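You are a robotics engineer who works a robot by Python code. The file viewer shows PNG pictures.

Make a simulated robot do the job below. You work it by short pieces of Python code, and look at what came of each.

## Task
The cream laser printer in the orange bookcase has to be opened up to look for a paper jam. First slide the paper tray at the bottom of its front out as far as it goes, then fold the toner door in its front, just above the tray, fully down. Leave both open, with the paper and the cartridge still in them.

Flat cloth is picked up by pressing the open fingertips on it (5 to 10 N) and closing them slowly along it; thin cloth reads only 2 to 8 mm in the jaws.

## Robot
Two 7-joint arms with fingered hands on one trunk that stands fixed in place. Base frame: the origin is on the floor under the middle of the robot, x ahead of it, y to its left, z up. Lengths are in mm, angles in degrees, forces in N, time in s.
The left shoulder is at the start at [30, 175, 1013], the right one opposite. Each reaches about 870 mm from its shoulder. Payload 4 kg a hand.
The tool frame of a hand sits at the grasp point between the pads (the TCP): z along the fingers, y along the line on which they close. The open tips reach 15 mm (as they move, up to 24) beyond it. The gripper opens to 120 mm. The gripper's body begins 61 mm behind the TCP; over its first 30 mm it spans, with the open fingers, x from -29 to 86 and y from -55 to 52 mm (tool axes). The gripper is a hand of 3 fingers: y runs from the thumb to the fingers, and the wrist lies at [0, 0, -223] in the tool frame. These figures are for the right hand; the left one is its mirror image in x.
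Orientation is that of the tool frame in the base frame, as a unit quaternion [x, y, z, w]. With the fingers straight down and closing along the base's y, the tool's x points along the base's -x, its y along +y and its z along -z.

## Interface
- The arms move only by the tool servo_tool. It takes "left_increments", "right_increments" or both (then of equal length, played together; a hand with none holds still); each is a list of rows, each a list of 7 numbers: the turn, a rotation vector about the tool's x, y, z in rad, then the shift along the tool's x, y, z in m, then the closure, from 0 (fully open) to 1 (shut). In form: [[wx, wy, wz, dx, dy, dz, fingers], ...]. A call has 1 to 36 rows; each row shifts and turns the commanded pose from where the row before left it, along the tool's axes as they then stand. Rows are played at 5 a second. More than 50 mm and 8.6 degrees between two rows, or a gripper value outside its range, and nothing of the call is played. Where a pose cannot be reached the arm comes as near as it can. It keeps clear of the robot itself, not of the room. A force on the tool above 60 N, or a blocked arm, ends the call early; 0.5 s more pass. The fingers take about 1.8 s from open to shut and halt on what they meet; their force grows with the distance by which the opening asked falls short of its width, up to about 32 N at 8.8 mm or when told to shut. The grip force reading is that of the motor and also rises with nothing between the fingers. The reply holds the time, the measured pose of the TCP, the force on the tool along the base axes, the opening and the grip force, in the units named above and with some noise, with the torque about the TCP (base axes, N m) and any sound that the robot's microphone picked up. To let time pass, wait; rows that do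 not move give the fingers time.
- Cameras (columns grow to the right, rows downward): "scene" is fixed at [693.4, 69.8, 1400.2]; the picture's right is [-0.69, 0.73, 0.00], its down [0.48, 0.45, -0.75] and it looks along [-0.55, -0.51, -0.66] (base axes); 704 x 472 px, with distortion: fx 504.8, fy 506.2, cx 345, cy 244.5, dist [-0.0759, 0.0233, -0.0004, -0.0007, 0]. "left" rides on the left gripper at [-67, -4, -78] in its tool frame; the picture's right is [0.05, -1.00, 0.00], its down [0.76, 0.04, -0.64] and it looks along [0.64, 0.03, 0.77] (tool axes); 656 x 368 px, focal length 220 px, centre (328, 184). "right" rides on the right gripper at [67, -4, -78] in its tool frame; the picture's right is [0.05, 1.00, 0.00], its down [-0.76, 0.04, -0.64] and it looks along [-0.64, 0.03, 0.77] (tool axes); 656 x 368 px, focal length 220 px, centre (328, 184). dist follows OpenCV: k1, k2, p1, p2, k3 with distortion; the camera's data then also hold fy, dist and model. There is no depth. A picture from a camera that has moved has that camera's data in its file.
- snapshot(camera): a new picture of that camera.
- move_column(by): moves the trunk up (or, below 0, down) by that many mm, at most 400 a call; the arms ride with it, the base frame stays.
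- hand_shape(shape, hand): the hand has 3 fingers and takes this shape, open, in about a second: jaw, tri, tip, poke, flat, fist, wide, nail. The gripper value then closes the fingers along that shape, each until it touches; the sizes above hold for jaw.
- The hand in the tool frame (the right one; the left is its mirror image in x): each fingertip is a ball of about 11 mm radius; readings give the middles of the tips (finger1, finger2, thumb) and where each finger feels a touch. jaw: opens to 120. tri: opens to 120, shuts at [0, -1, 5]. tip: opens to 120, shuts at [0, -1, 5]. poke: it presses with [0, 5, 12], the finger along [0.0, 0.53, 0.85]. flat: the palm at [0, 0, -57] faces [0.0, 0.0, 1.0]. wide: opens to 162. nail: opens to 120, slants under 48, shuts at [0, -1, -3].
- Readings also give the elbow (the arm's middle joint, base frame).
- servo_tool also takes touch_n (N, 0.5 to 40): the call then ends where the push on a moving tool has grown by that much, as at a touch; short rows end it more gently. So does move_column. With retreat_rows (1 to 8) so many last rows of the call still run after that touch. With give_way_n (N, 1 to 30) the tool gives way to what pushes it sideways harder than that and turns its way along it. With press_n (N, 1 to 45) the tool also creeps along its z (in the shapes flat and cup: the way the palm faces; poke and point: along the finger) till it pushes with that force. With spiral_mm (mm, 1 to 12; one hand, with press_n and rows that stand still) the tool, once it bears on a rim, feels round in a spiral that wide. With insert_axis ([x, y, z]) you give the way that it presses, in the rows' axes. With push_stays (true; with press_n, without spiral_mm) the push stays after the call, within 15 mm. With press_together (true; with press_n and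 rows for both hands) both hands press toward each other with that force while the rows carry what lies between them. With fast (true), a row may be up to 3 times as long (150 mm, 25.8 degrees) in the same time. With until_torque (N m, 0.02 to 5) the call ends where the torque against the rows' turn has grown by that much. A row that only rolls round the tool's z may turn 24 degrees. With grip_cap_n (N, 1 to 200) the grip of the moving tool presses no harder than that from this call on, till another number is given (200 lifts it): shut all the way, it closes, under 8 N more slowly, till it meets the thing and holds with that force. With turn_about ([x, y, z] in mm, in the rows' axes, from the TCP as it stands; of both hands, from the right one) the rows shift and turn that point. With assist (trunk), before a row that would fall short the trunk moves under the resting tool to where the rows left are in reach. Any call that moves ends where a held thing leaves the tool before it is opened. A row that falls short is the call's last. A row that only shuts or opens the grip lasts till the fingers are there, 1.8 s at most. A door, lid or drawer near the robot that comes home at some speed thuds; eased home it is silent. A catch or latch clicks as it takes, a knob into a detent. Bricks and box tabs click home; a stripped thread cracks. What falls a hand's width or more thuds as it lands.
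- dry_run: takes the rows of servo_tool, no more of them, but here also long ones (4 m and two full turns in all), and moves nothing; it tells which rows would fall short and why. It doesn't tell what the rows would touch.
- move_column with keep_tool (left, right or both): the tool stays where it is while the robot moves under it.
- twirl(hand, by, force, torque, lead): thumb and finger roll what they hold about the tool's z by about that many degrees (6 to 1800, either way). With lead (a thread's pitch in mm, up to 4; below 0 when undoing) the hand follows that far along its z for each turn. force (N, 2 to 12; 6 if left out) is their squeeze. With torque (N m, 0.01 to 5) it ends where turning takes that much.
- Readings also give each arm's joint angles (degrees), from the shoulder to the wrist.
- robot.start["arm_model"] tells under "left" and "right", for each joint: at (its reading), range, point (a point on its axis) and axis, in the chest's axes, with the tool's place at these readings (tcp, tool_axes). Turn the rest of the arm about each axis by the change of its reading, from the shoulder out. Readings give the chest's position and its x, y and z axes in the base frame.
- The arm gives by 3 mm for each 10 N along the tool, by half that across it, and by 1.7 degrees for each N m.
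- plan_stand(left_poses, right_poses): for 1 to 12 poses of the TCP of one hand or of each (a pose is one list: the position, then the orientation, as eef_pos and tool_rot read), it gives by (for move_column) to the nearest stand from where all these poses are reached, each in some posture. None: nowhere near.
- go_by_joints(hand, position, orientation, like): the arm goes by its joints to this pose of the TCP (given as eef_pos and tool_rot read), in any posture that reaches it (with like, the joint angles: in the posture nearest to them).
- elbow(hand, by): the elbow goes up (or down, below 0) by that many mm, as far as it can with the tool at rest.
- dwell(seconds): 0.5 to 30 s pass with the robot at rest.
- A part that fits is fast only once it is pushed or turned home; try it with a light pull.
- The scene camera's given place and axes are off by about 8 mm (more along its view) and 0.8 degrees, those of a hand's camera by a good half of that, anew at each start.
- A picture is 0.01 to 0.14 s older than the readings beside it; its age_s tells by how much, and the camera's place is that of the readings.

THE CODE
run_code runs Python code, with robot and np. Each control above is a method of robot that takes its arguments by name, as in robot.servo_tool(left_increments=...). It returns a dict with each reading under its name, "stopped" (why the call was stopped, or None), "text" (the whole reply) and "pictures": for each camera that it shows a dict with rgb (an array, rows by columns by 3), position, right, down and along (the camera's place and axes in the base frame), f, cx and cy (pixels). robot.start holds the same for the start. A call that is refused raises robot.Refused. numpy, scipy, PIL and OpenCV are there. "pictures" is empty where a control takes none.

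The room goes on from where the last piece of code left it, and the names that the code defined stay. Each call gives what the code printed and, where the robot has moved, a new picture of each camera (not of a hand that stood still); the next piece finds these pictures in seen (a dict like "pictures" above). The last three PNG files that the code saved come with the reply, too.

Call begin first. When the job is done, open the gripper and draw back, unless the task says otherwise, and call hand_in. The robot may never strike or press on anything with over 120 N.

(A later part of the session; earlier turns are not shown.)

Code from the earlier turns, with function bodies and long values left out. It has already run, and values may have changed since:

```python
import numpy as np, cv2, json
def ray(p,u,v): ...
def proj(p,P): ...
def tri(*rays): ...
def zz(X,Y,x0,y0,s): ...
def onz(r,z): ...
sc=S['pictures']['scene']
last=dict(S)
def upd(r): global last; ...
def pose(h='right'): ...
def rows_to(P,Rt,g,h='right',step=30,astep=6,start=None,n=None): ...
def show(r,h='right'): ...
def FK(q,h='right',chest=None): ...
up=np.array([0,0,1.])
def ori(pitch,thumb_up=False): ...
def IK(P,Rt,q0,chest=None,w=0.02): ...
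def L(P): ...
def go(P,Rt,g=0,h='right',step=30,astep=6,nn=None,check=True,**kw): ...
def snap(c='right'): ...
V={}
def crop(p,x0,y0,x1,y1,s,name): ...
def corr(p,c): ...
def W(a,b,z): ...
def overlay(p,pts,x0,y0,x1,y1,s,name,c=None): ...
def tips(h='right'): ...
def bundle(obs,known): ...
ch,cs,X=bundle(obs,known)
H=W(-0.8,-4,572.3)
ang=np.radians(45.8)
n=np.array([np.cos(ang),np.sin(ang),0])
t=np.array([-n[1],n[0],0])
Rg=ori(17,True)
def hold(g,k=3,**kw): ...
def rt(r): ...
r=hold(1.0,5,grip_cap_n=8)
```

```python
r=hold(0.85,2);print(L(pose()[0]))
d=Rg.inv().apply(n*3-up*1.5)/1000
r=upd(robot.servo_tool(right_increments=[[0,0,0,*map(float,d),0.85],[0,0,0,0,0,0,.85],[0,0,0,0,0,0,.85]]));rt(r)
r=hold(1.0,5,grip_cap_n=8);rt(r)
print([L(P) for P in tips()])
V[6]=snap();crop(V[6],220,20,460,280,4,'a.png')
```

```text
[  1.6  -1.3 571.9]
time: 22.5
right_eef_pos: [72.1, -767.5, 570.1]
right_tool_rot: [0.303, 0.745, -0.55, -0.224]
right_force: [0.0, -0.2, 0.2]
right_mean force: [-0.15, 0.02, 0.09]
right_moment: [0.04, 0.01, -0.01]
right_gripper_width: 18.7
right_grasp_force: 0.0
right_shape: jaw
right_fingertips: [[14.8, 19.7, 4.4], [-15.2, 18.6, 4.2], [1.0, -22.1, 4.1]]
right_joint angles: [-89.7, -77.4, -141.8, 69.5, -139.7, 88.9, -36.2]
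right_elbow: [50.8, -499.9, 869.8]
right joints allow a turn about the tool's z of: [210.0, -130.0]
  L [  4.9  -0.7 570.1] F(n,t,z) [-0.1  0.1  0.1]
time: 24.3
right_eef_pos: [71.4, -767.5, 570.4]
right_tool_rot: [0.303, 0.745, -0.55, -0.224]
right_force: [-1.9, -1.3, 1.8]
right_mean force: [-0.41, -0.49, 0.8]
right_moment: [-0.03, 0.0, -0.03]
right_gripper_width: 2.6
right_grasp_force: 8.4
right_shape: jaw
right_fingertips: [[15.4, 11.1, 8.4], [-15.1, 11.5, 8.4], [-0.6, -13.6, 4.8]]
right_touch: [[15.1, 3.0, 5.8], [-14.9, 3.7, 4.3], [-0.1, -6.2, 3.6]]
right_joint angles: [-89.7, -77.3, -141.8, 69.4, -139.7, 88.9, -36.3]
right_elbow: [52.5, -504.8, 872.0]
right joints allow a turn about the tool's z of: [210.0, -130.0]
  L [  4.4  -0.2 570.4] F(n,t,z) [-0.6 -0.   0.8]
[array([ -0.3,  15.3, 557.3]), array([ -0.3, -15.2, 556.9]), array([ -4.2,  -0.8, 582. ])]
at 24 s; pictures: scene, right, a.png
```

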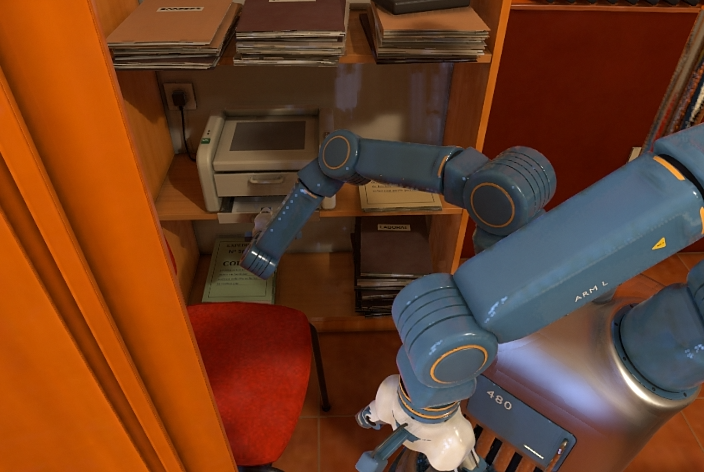

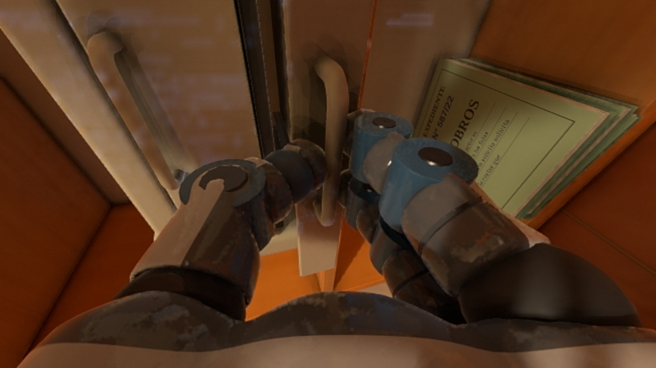

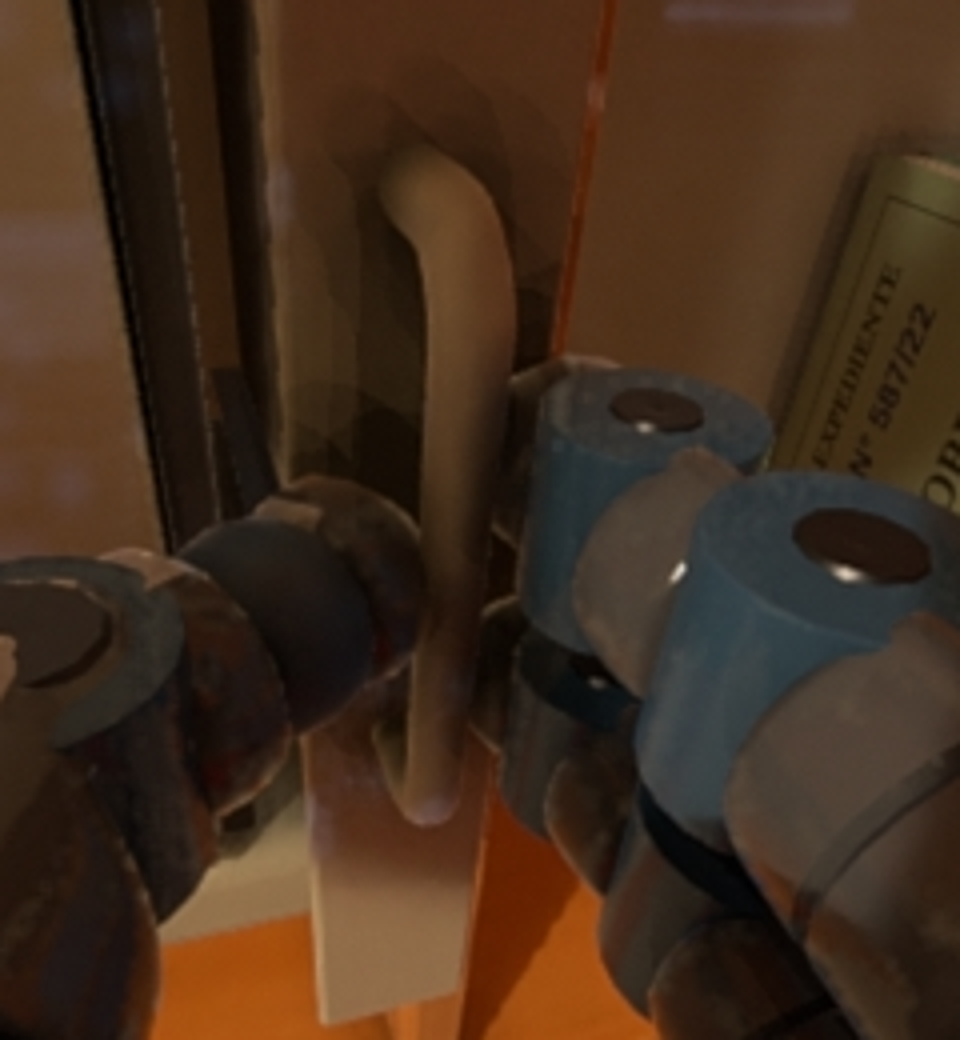

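```python
def brief(r):
    f=np.array(r.get('right_mean force',r['right_force']))
    ex=[l for l in r['text'].split('\n') if not l.startswith(('left','chest','trunk','right_','time','right joints'))]
    print('L',L(r['right_eef_pos']),'F',np.array([f@n,f@t,f[2]]),'M',r['right_moment'],'w',r['right_gripper_width'],'g',r['right_grasp_force'],'touch',r.get('right_touch'),'stop',r['stopped'],ex)
def shift(v,k,g,tail=0,**kw):
    d=pose()[1].inv().apply(np.array(v,float))/1000/k
    return upd(robot.servo_tool(right_increments=[[0,0,0,*map(float,d),float(g)]]*k+[[0,0,0,0,0,0,float(g)]]*tail,**kw))
r=hold(1.0,3,grip_cap_n=26);brief(r)
r=shift(n*24,8,1.0,touch_n=14);brief(r)
```

```text
L [  4.7  -0.2 570.3] F [-1.7 -0.3  2. ] M [-0.02, 0.0, 0.08] w 3.7 g 26.5 touch [[14.9, 3.8, 2.8], [-15.4, 3.2, 2.3], [-0.6, -4.7, 1.9]] stop None []
L [ 27.8   0.4 571.5] F [-0.4 -0.7  2.8] M [0.02, -0.04, 0.02] w 3.5 g 26.4 touch [[15.2, 3.3, 2.9], [-14.7, 2.4, 3.3], [0.0, -3.8, 1.8]] stop None []
at 27 s; pictures: scene, right
```

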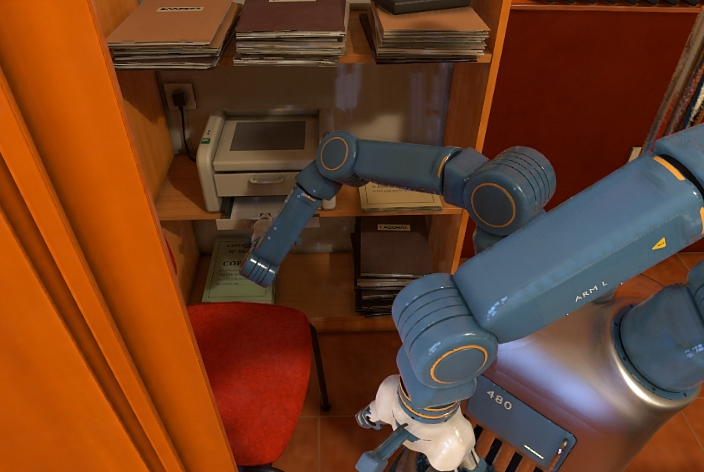

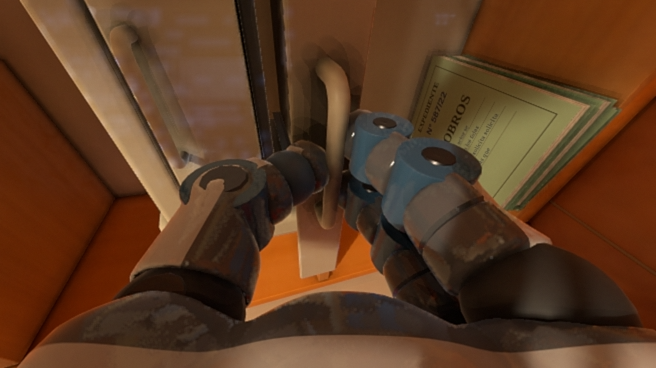

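```python
for i in range(5):
    r=shift(n*24,8,1.0,touch_n=7);brief(r)
    f=np.array(r['right_force'])
    if r['stopped'] or np.linalg.norm(f)>7 or r['right_grasp_force']<15: break
```

```text
L [ 53.7   0.1 570.6] F [-2.9 -2.4  1.7] M [0.0, -0.01, 0.01] w 3.5 g 25.9 touch [[15.3, 4.1, 3.2], [-14.5, 2.9, 2.8], [-0.1, -4.1, 2.3]] stop None []
L [ 77.2  -1.2 570.6] F [-2.9 -3.4  1.3] M [0.02, -0.02, 0.02] w 3.5 g 25.4 touch [[14.7, 3.6, 2.4], [-16.0, 2.8, 3.1], [-0.8, -4.1, 1.2]] stop None []
L [100.3  -2.3 569.2] F [-2.2 -2.9  4.9] M [-0.03, -0.02, 0.03] w 3.5 g 26.0 touch [[14.8, 3.0, 2.8], [-15.4, 3.1, 2.6], [-0.5, -3.9, 0.7]] stop None []
L [125.6  -1.1 569.8] F [-1.9 -2.2  1.5] M [-0.01, 0.03, -0.01] w 3.5 g 26.4 touch [[14.1, 2.6, 2.6], [-14.2, 3.1, 2.5], [0.2, -3.7, 1.2]] stop None []
L [150.7  -2.7 570.5] F [-2.7 -2.6  3.9] M [0.02, -0.01, 0.0] w 3.5 g 26.5 touch [[15.3, 3.3, 3.1], [-15.1, 2.9, 3.0], [0.4, -3.4, 0.7]] stop None []
at 37 s; pictures: scene, right
```

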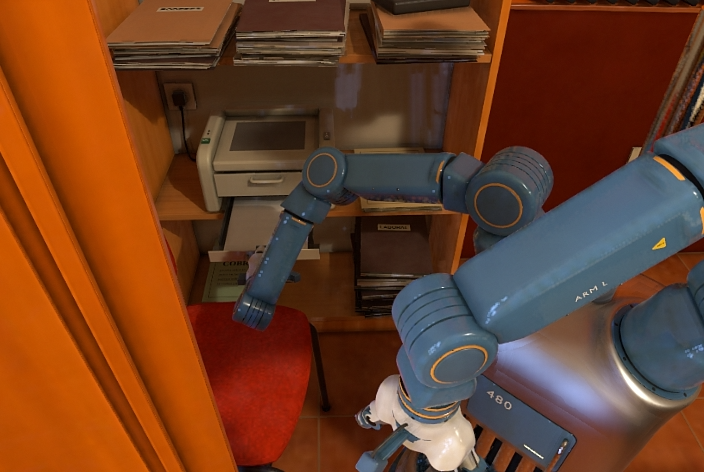

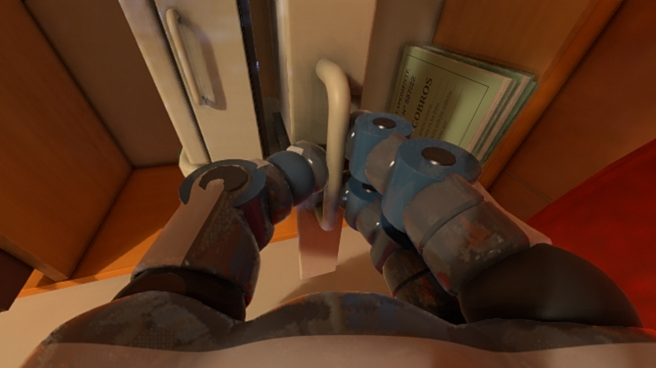

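```python
for i in range(4):
    r=shift(n*10-t*0.5,5,1.0,touch_n=6);brief(r)
    f=np.array(r['right_force'])
    if r['stopped'] or f@n<-6 or np.linalg.norm(f)>9 or r['right_grasp_force']<15: break
print(r['right_joint angles'])
```

```text
L [161.   -1.8 569.7] F [-2.7 -3.8  3.1] M [-0.01, 0.03, 0.03] w 3.5 g 25.9 touch [[15.2, 3.3, 2.6], [-14.8, 3.5, 2.4], [0.6, -4.2, 1.3]] stop None []
L [170.9  -1.4 570.2] F [-2.1 -4.7  2.2] M [0.0, 0.03, 0.01] w 3.5 g 26.2 touch [[15.6, 3.0, 2.8], [-15.0, 3.0, 2.7], [-0.3, -4.2, 1.2]] stop None []
L [180.   -2.5 569.6] F [-2.1  0.   4.3] M [-0.01, 0.01, 0.02] w 4.0 g 25.8 touch [[16.0, 3.4, 2.6], [-15.3, 2.2, 1.8], [0.1, -4.5, 1.1]] stop None []
L [189.3  -2.1 570.6] F [-1.3 -2.7  3.6] M [-0.02, 0.02, 0.01] w 4.0 g 25.8 touch [[14.8, 3.4, 2.1], [-14.8, 3.2, 2.5], [-0.4, -4.7, 1.5]] stop None []
[-103.9, -81.3, -139.2, 78.8, -131.6, 109.2, -26.5]
at 43 s; pictures: scene, right
```

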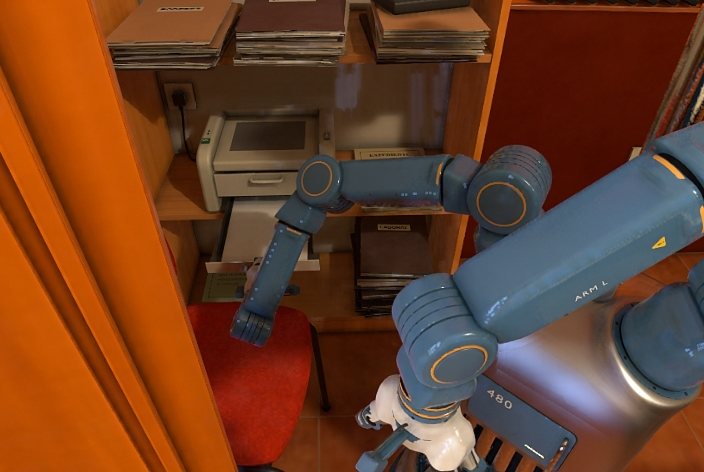

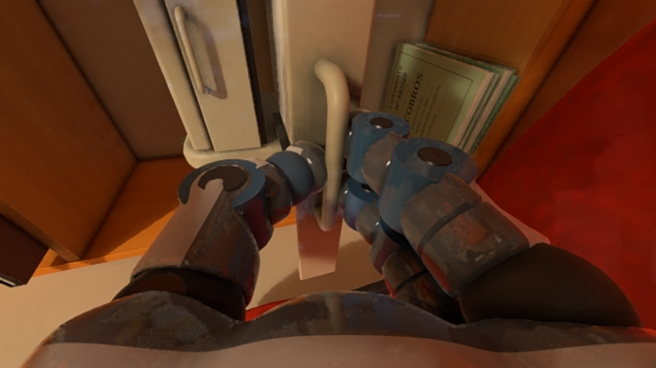

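```python
def printer_shift(p=None):
    p=p or snap('scene')
    a=cv2.cvtColor(sc['rgb'],cv2.COLOR_RGB2GRAY).astype(np.float32);b=cv2.cvtColor(p['rgb'],cv2.COLOR_RGB2GRAY).astype(np.float32)
    out=[]
    for (x0,y0,x1,y1) in [(198,120,240,200),(165,82,200,115)]:
        M=np.eye(2,3,dtype=np.float32)
        try:
            cc,M=cv2.findTransformECC(a[y0:y1,x0:x1],b[y0:y1,x0:x1],M,cv2.MOTION_TRANSLATION);out.append((round(cc,3),round(float(M[0,2]),2),round(float(M[1,2]),2)))
        except Exception as e: out.append(None)
    return out
print(printer_shift(seen['scene']))
print(robot.dry_run(right_increments=rows_to(pose()[0]+n*70,pose()[1],1,step=10))['text'])
for i in range(3):
    r=shift(n*10-t*0.5,5,1.0,touch_n=6);brief(r)
    f=np.array(r['right_force'])
    if r['stopped'] or f@n<-6 or np.linalg.norm(f)>9 or r['right_grasp_force']<15: break
print(r['right_joint angles'])
```

```text
[(0.85, 0.51, -0.16), (0.98, -0.07, -0.18)]
every row is in reach
right fingertips at the last pose, as now bent (base frame): [[238.0, -578.0, 558.0], [260.0, -598.0, 558.0], [248.0, -590.0, 581.0]]
L [199.4  -3.9 569. ] F [-2.2  1.2  1.1] M [-0.05, 0.0, -0.01] w 4.0 g 26.1 touch [[15.9, 3.4, 2.0], [-15.8, 2.8, 1.8], [1.0, -3.8, 1.4]] stop None []
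L [200.   -3.9 569. ] F [-1.8  0.1  1.7] M [-0.05, -0.04, -0.01] w 2.8 g 26.1 touch [[15.4, 2.2, 2.9], [-14.8, 3.7, 2.7], [0.0, -4.7, 1.8]] stop stopped in row 4 (right hand): the force on the tool changed by as much as was asked; the commanded pose now lies on the row's line, as far along as the tool got ["stopped in row 4 (right hand): the force on the tool changed by as much as was asked; the commanded pose now lies on the row's line, as far along as the tool got"]
[-105.0, -81.8, -138.9, 78.7, -131.0, 110.2, -26.1]
at 46 s; pictures: scene, right
```

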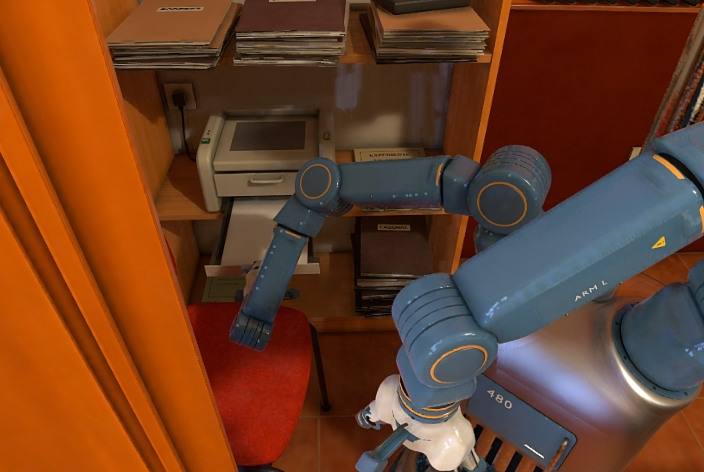

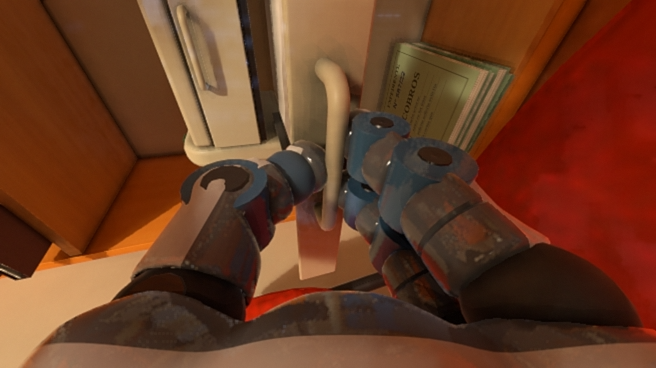

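```python
for i in range(4):
    r=shift(n*1.8,2,1.0,tail=3);brief(r)
    f=np.array(r['right_mean force'])
    if f@n<-11: break
print(printer_shift())
```

```text
L [200.5  -2.9 569.2] F [-4.5  0.8  3.4] M [-0.03, -0.04, 0.01] w 2.6 g 26.1 touch [[15.5, 1.2, 2.5], [-14.9, 3.8, 3.3], [0.2, -4.7, 2.4]] stop None []
L [200.5  -2.9 569.1] F [-8.5  0.6  3.8] M [-0.05, 0.0, 0.0] w 3.3 g 25.5 touch [[15.7, 2.2, 3.2], [-14.3, 2.8, 2.5], [0.0, -4.5, 1.0]] stop None []
L [201.   -2.8 569.2] F [-14.   -0.2   1.4] M [-0.01, -0.03, 0.01] w 3.3 g 25.7 touch [[16.5, 2.0, 3.0], [-14.8, 2.6, 2.9], [-0.2, -4.9, 1.1]] stop None []
[(0.835, 0.48, -0.12), (0.977, -0.15, -0.18)]
at 49 s; pictures: scene
```

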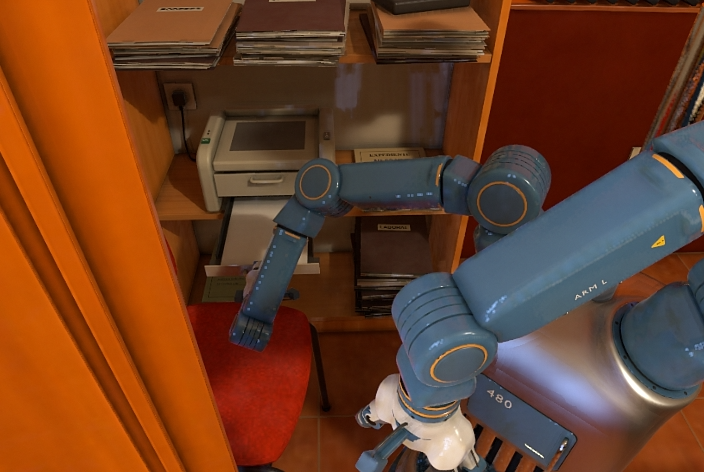

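```python
r=shift(-n*2.5,2,1.0,tail=2);brief(r)
r=hold(0.72,4);brief(r)
r=go(W(228,-3,572),ori(20,True),0.72,step=8);brief(r)
r=go(W(215,0,680),ori(30,True),0.72,step=20);brief(r);print(r['right_joint angles'])
```

```text
L [200.4  -3.  569.2] F [-8.1  2.9  2. ] M [0.03, 0.0, -0.01] w 3.4 g 26.2 touch [[15.7, 3.0, 2.9], [-15.0, 3.3, 1.9], [0.0, -4.6, 0.9]] stop None []
L [200.3  -3.2 569.9] F [-0.   0.1  0.5] M [0.0, 0.04, 0.0] w 34.7 g 0.1 touch None stop None []
L [234.   -3.4 570.1] F [-0.6  0.1 -0.1] M [0.03, 0.01, -0.01] w 34.6 g 0.0 touch None stop None []
L [214.1   3.1 680.5] F [0.9 0.4 0.7] M [-0.03, 0.01, -0.03] w 34.6 g 0.1 touch None stop None []
[-97.5, -62.1, -127.6, 100.1, -116.2, 107.7, -26.7]
at 56 s; pictures: scene, right
```

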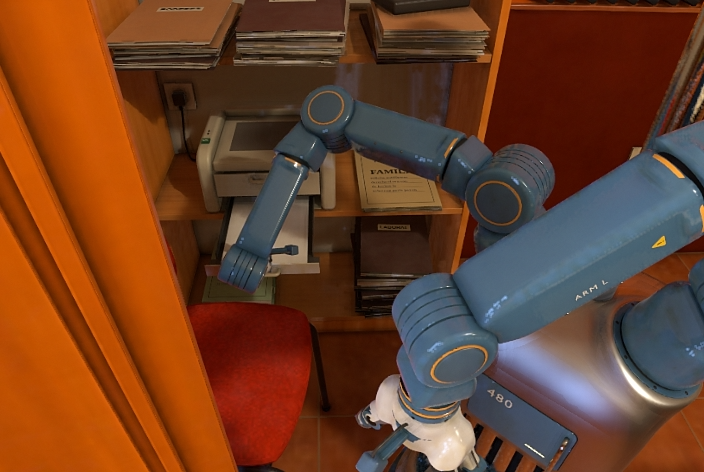

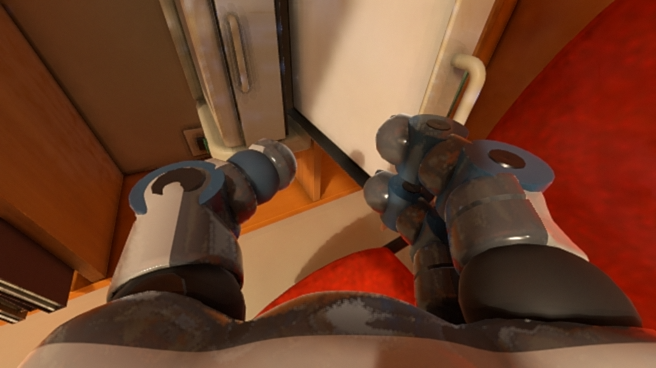

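```python
for k in ['dhL','dhR','dbL','dbR','doorTL','doorBL','thL','thR','tbL','tbR','trayTL']: print(k,L(X[k]))
r=go(W(40,0,715),ori(35,True),0.72,step=25);brief(r)
upd(robot.dwell(seconds=0.5));V[7]=snap()
r=go(W(-5,0,672),ori(15,True),0.72,step=15);brief(r);print(r['right_joint angles'],r['right_elbow'],L(r['right_elbow']))
upd(robot.dwell(seconds=0.5));V[8]=snap()
overlay(V[7],list(X.values()),170,0,490,280,4,'a.png')
overlay(V[8],list(X.values()),170,0,490,280,4,'b.png')
```

```text
dhL [-70.2 -39.5 662.4]
dhR [-70.8  40.8 661.7]
dbL [-52.2 -34.7 663.5]
dbR [-52.2  39.3 662.5]
doorTL [ -71.8 -133.9  674.8]
doorBL [ -71.1 -134.4  605.6]
thL [-15.9 -39.8 573.5]
thR [-15.9  39.7 572.9]
tbL [  0.5 -36.9 572.8]
tbR [ -0.7  37.7 571.4]
trayTL [ -19.6 -133.   586.6]
L [ 36.9  -4.  714.3] F [ 0.6  1.  -0.2] M [-0.02, -0.01, 0.01] w 34.6 g 0.1 touch None stop None []
L [ -2.6  -1.3 674.2] F [ 0.1  0.1 -0.2] M [0.01, -0.01, -0.03] w 34.6 g 0.1 touch None stop None []
[-84.3, -64.4, -135.9, 83.5, -137.4, 94.9, -39.4] [24.4, -512.1, 946.8] [154.7 211.6 946.8]
at 60 s; pictures: scene, right, a.png, b.png
```

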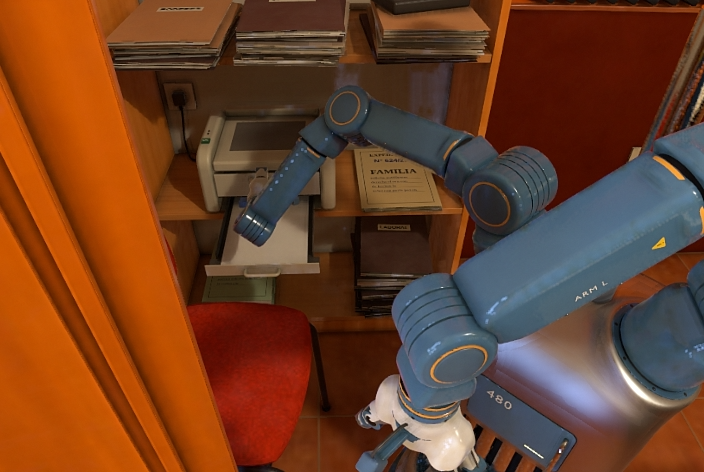

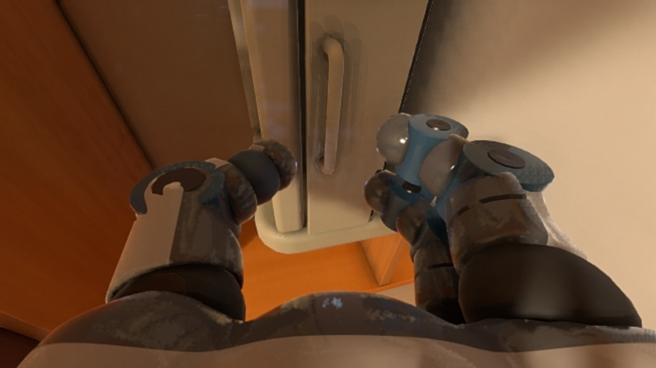

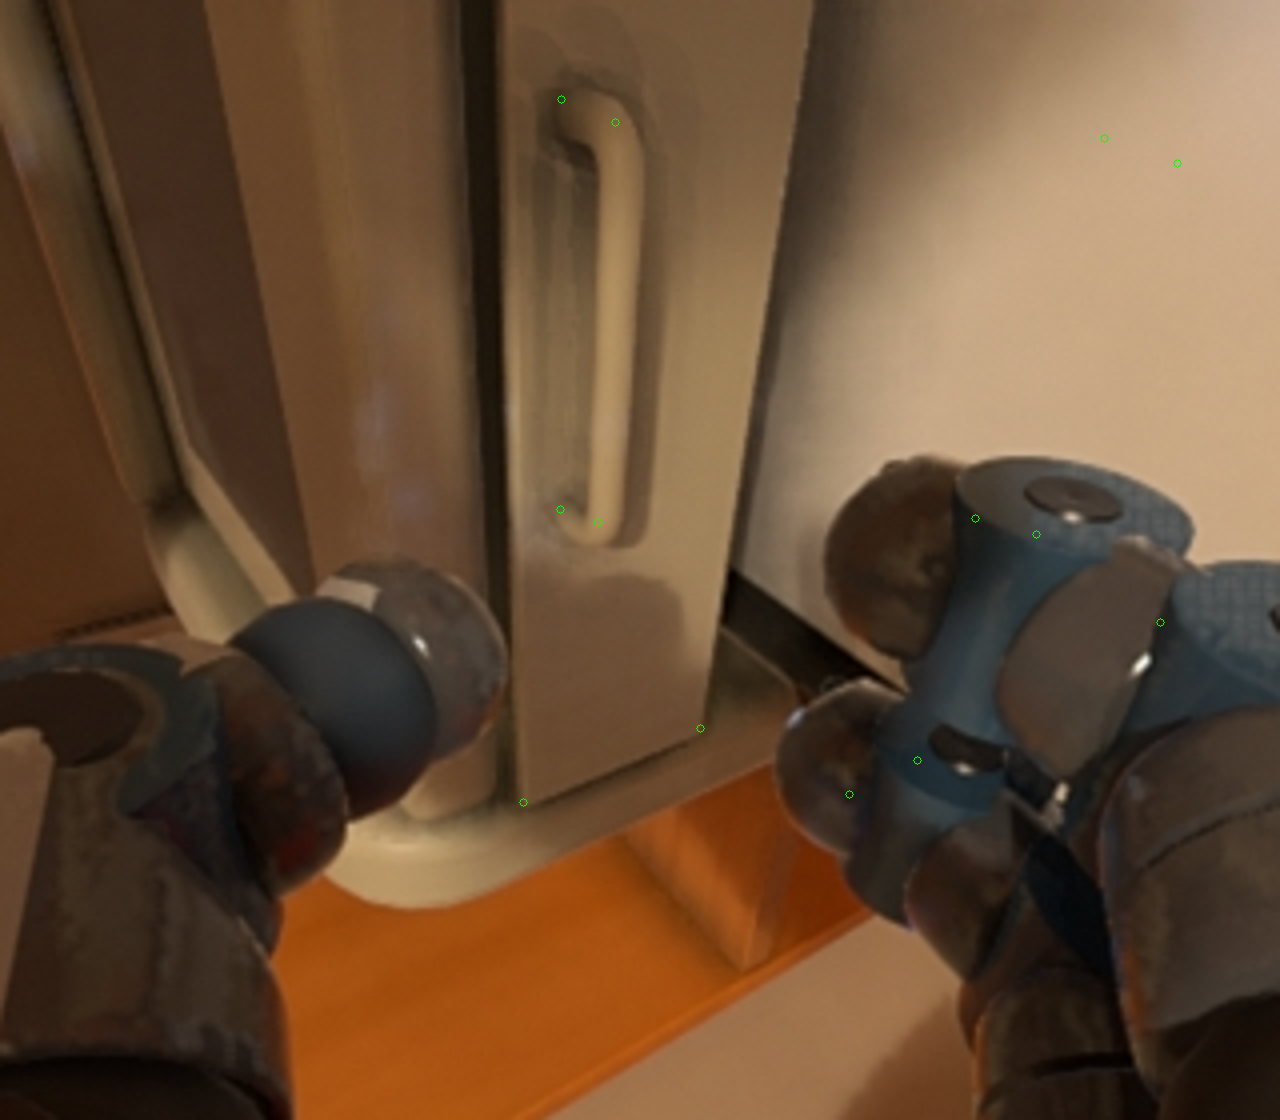

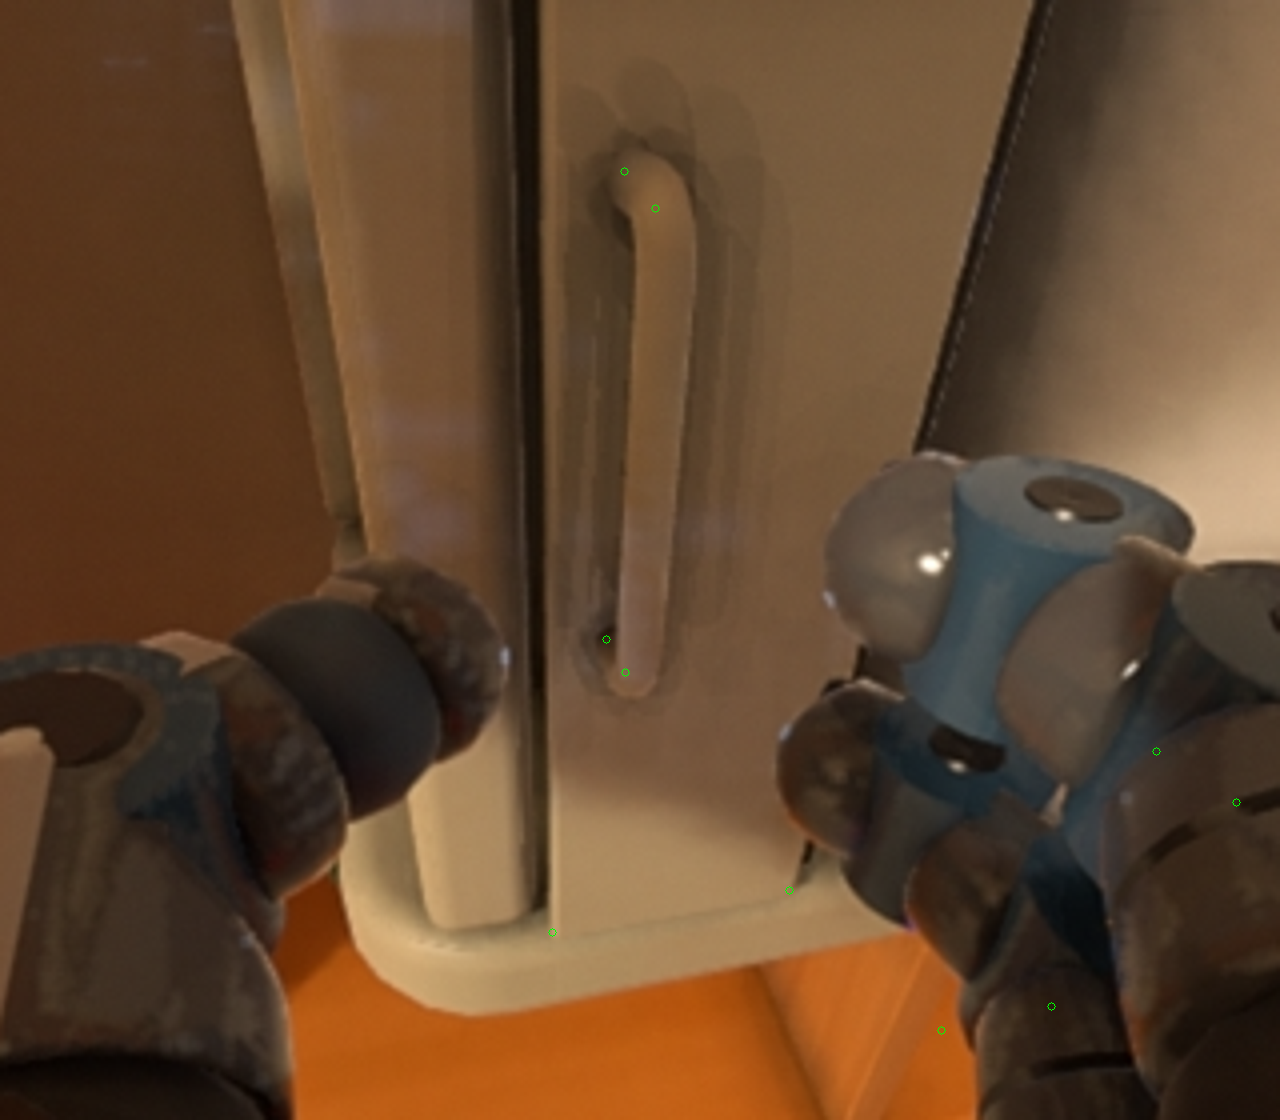

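```python
hinge=np.array([-73.,604.]);bar0=np.array([-52.5,660.5])
def rot2(v,th):
    a=np.radians(th);return np.array([v[0]*np.cos(a)+v[1]*np.sin(a),-v[0]*np.sin(a)+v[1]*np.cos(a)])
def barpos(th): return hinge+rot2(bar0-hinge,th)
Rg=ori(8,True)
P0=W(-48,1,660.5);b=barpos(28);P1=W(b[0]+4.5,1,b[1])
rows=rows_to(P0,Rg,0.72)+rows_to(P1,ori(2,True),0.72,start=(P0,Rg))
print(robot.dry_run(right_increments=rows)['text'])
r=go(W(-22,1,662),Rg,0.76,step=8);brief(r)
r=go(P0,Rg,0.76,step=4,touch_n=3);brief(r)
r=hold(0.85,3);brief(r);print([L(P) for P in tips()])
```

```text
every row is in reach
right fingertips at the last pose, as now bent (base frame): [[36.0, -777.0, 616.0], [58.0, -798.0, 616.0], [47.0, -788.0, 672.0]]
L [-19.9   3.4 662.2] F [ 0.3 -0.1  0.8] M [0.04, -0.04, -0.01] w 28.9 g 0.0 touch None stop None []
L [-48.3   0.4 659.7] F [-0.8 -0.6  0.5] M [-0.01, 0.01, 0.01] w 28.8 g 0.1 touch None stop None []
L [-48.2   0.1 659.2] F [-0.2 -0.1  0.1] M [-0.01, -0.02, 0.02] w 19.1 g 0.0 touch None stop None []
[array([-50.4,  15.5, 639.3]), array([-49.8, -14.8, 639.2]), array([-54.4,   0.2, 680.6])]
at 65 s; pictures: scene, right
```

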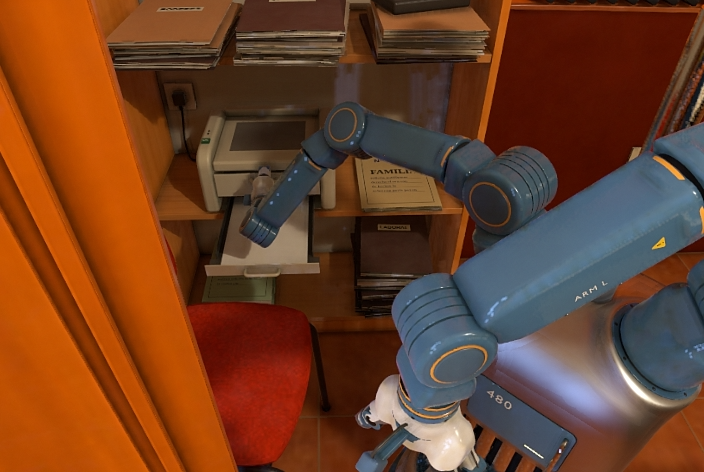

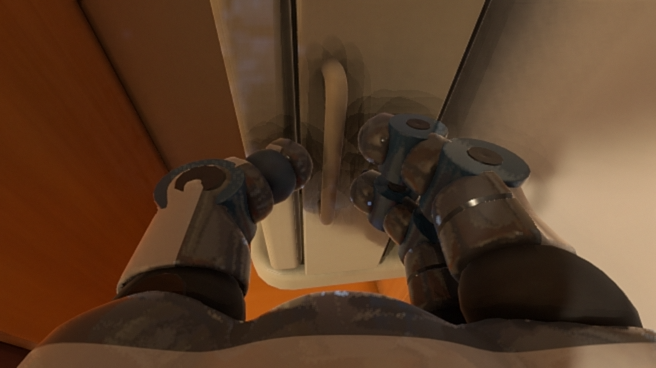

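```python
r=hold(1.0,5,grip_cap_n=8);brief(r);print(r['right_fingertips'])
def touches():
    p,Rt=pose();return [L(p+Rt.apply(x)) for x in (last.get('right_touch') or []) if x is not None]
print(touches())
```

```text
L [-48.5   1.1 658.7] F [0.7 0.2 0.2] M [-0.01, -0.02, -0.03] w 1.1 g 7.6 touch [[14.8, 1.9, 6.4], [-14.7, 1.6, 6.2], [0.0, -6.0, 4.7]] stop None []
[[14.3, 10.0, 8.5], [-14.8, 9.7, 8.7], [0.7, -14.6, 3.9]]
[array([-54.6,  15.9, 656. ]), array([-54.4, -13.6, 656.2]), array([-54. ,   1.1, 664. ])]
at 67 s; pictures: scene, right
```

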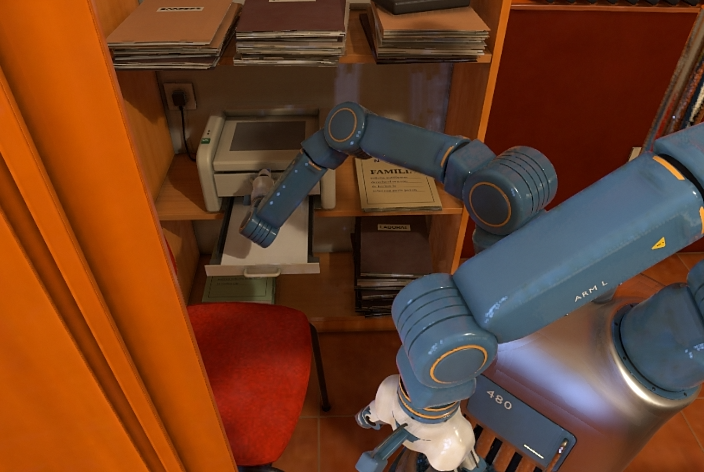

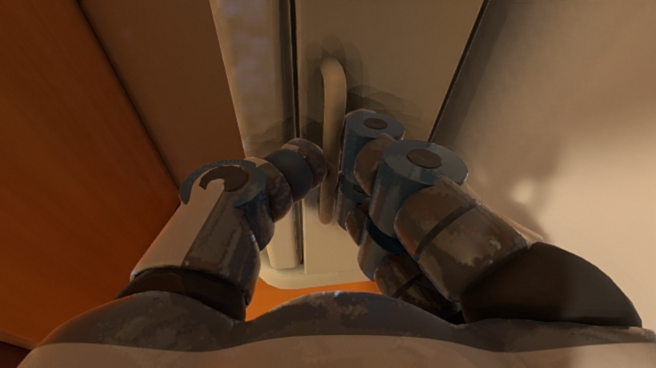

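```python
bar0=np.array([-54.3,660.]);hinge=np.array([-74.,604.])
r=hold(1.0,3,grip_cap_n=22);brief(r)
th=0
def arc(dth,dpitch=0,k=2,corr=(0,0),**kw):
    global th
    d=barpos(th+dth)-barpos(th)+np.array(corr)
    Rt=pose()[1]
    v=Rt.inv().apply(n*d[0]+up*d[1])/1000/k
    w=Rt.inv().apply(-t*np.radians(dpitch))/k   # +dpitch = nose down
    rows=[[*map(float,w),*map(float,v),1.0]]*k+[[0,0,0,0,0,0,1.0]]*2
    r=upd(robot.servo_tool(right_increments=rows,turn_about=[0,-2,5],**kw));th+=dth
    return r
print((ori(8,True).inv()*ori(9,True)).as_rotvec()*100, ori(8,True).inv().apply(-t))
for i in range(3):
    r=arc(3);print(th,end=' ');brief(r)
    if np.linalg.norm(r['right_mean force'])>11:break
```

```text
L [-51.2  -0.3 661. ] F [0.6 0.4 0.2] M [-0.05, 0.01, -0.03] w 1.9 g 22.1 touch [[15.4, 5.1, 4.2], [-14.4, 5.4, 4.3], [0.2, -3.1, 2.8]] stop None []
[-1.7  0.   0. ] [-1. -0. -0.]
3 L [-47.3   0.2 660.7] F [-0.7  0.7  3.9] M [-0.05, 0.03, -0.02] w 1.8 g 22.0 touch [[14.2, 5.6, 4.5], [-15.0, 5.5, 4.0], [0.6, -2.5, 2.2]] stop None []
6 L [-44.6   0.6 659.2] F [-0.1  0.5  2.7] M [-0.04, 0.0, -0.04] w 1.8 g 21.8 touch [[15.3, 5.9, 3.8], [-14.4, 5.3, 4.0], [0.1, -1.9, 2.5]] stop None []
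9 L [-40.6  -0.  657.8] F [0.6 0.7 4.8] M [-0.04, 0.06, -0.05] w 1.4 g 22.3 touch [[14.5, 4.6, 4.3], [-15.4, 5.0, 3.3], [0.8, -3.1, 3.7]] stop None []
at 70 s; pictures: scene, right
```

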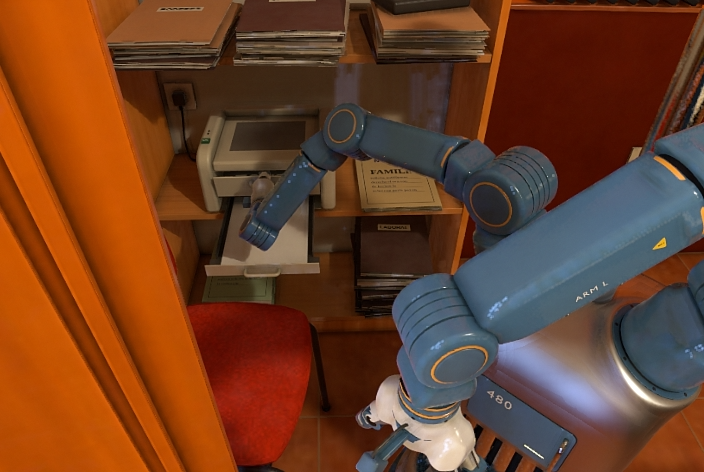

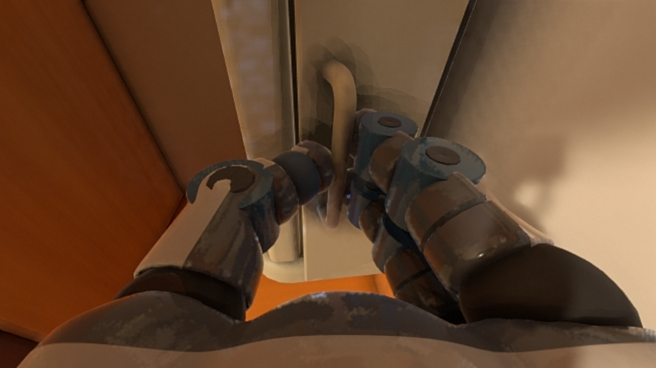

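```python
log=[]
for i in range(5):
    f=np.array(r['right_mean force']);a=np.radians(th+19);rad=np.array([np.sin(a),np.cos(a)])
    fr=rad@np.array([f@n,f[2]])
    r=arc(4,-1,corr=rad*np.clip(fr*0.15,-1.5,1.5));print(th,end=' ');brief(r);print('   ',touches())
    if np.linalg.norm(r['right_mean force'])>10 or r['right_grasp_force']<12:break
print(r['right_joint angles'])
V[9]=snap();crop(V[9],170,0,490,300,4,'a.png')
```

```text
13 L [-36.2   1.1 656.1] F [-0.3  0.9  5.1] M [-0.06, 0.1, -0.01] w 1.5 g 22.5 touch [[15.2, 5.2, 4.4], [-15.1, 5.8, 4.0], [1.0, -2.9, 4.4]] stop None []
    [array([-39.9,  16.3, 650.4]), array([-39.5, -14. , 649.9]), array([-40.9,   2.1, 658.5])]
17 L [-33.3   1.4 654.2] F [-0.7  0.7  3.8] M [-0.13, 0.1, -0.06] w 1.6 g 22.9 touch [[14.9, 5.9, 4.2], [-14.3, 6.4, 4.0], [1.2, -3.5, 4.8]] stop None []
    [array([-37. ,  16.2, 647.9]), array([-36.7, -13. , 647.5]), array([-38.5,   2.5, 657.2])]
21 L [-29.3   0.4 651.1] F [-1.6 -2.1  3.1] M [-0.09, 0.11, -0.08] w 1.6 g 21.8 touch [[15.1, 6.2, 3.5], [-14.9, 5.7, 3.9], [0.9, -3.1, 5.1]] stop None []
    [array([-32.3,  15.5, 644.6]), array([-32.8, -14.5, 645.1]), array([-34.6,   1.3, 653.8])]
25 L [-27.    1.1 647.9] F [-1.2  0.1  4. ] M [-0.21, 0.16, -0.04] w 1.6 g 21.9 touch [[14.0, 6.2, 3.5], [-14.9, 6.1, 4.2], [0.9, -5.2, 6.1]] stop None []
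    [array([-30.1,  15.1, 641.5]), array([-30.8, -13.8, 641.6]), array([-33.4,   2. , 652.7])]
29 L [-25.9   1.  645.8] F [-2.8 -1.7  4.4] M [-0.19, 0.18, -0.05] w 1.5 g 22.0 touch [[14.9, 5.1, 5.1], [-16.0, 6.0, 5.6], [1.4, -6.0, 6.4]] stop None []
    [array([-30.8,  15.9, 640.4]), array([-31.3, -15. , 639.6]), array([-32.6,   2.5, 651.5])]
[-89.0, -73.6, -144.0, 70.7, -145.9, 98.1, -36.6]
at 75 s; pictures: scene, right, a.png
```

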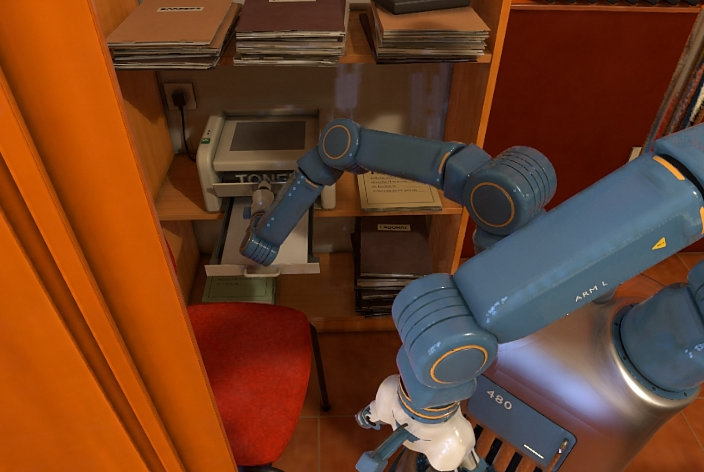

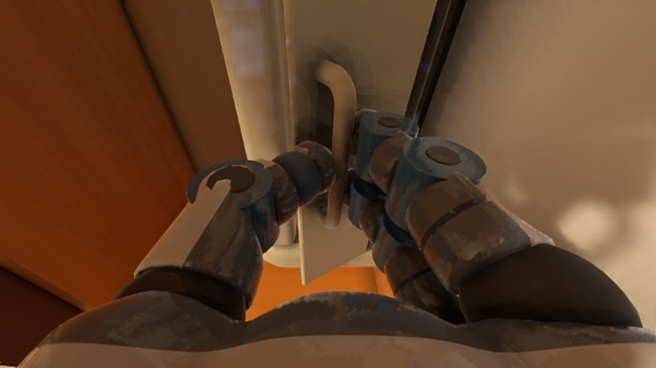

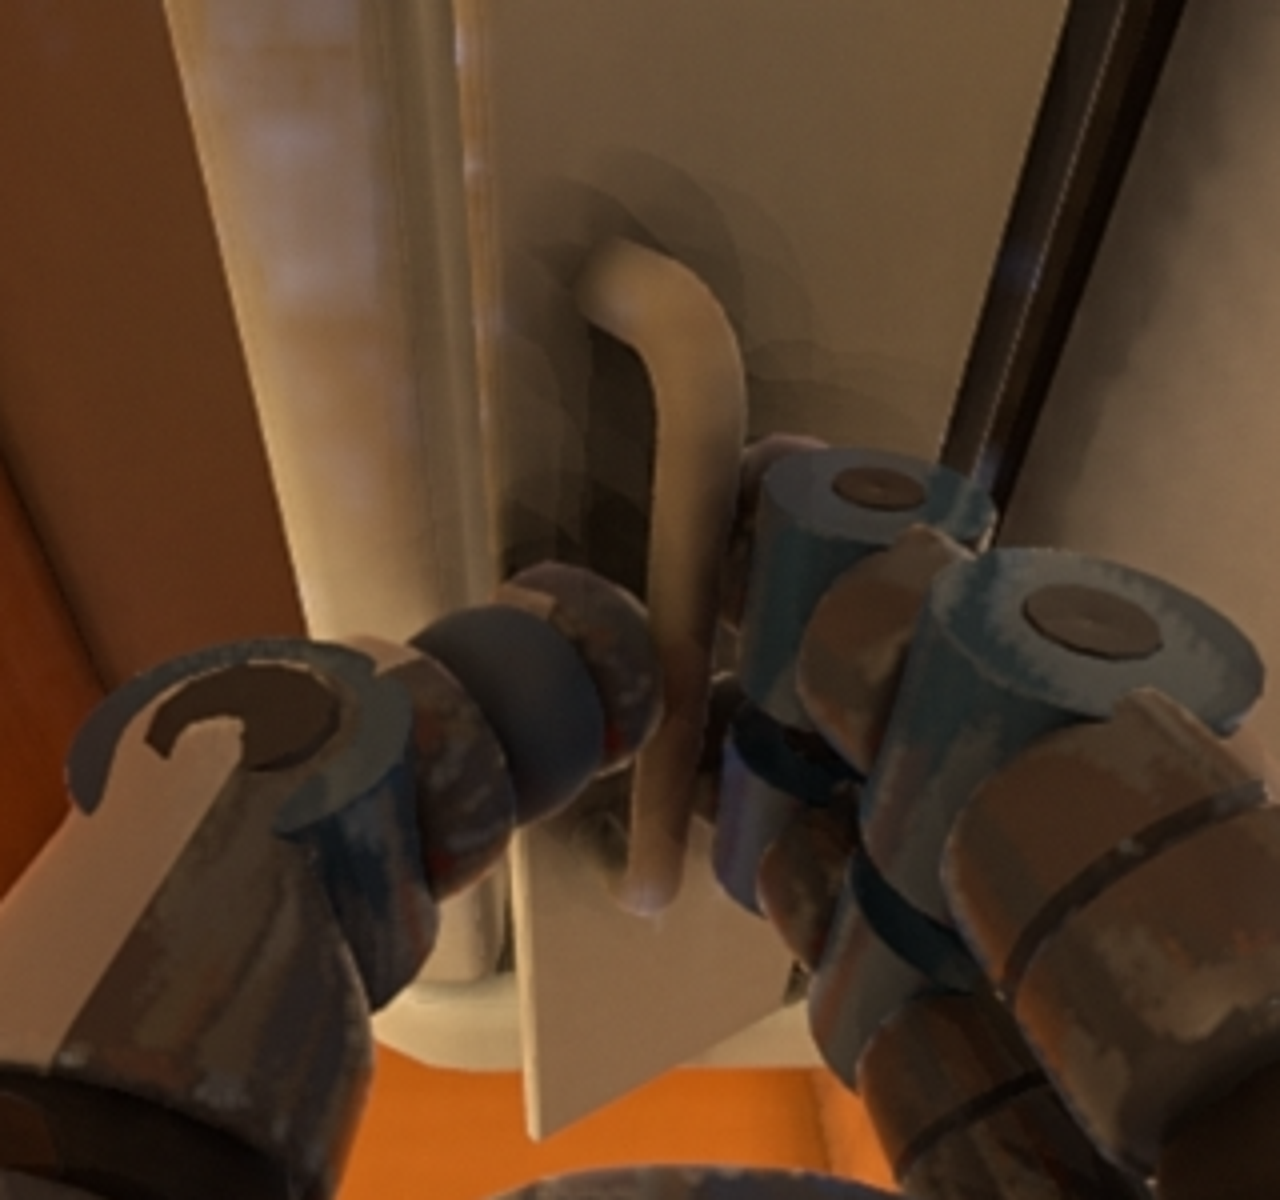

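```python
r=hold(1.0,2,grip_cap_n=5);brief(r)
r=shift(n*3+up*0.5,2,0.9,tail=3);brief(r);print(touches(),[L(P) for P in tips()])
V[10]=snap();crop(V[10],170,0,490,300,4,'a.png')
```

```text
L [-23.1   0.  644.7] F [-1.2 -1.2  3.4] M [-0.06, 0.07, -0.01] w 1.1 g 5.8 touch [[14.6, 5.4, 6.2], [-15.2, 5.5, 5.9], [0.4, -7.7, 6.8]] stop None []
L [-21.4   2.7 645.2] F [ 0.3  0.  -0.4] M [0.01, -0.01, -0.01] w 14.0 g 0.0 touch [None, None, [7.3, -15.6, 16.3]] stop None []
[array([-38.5,  10. , 659.9])] [array([-25.3,  17.7, 627.1]), array([-26.5, -11.8, 626.3]), array([-25. ,   2.3, 662.2])]
at 77 s; pictures: scene, right, a.png
```

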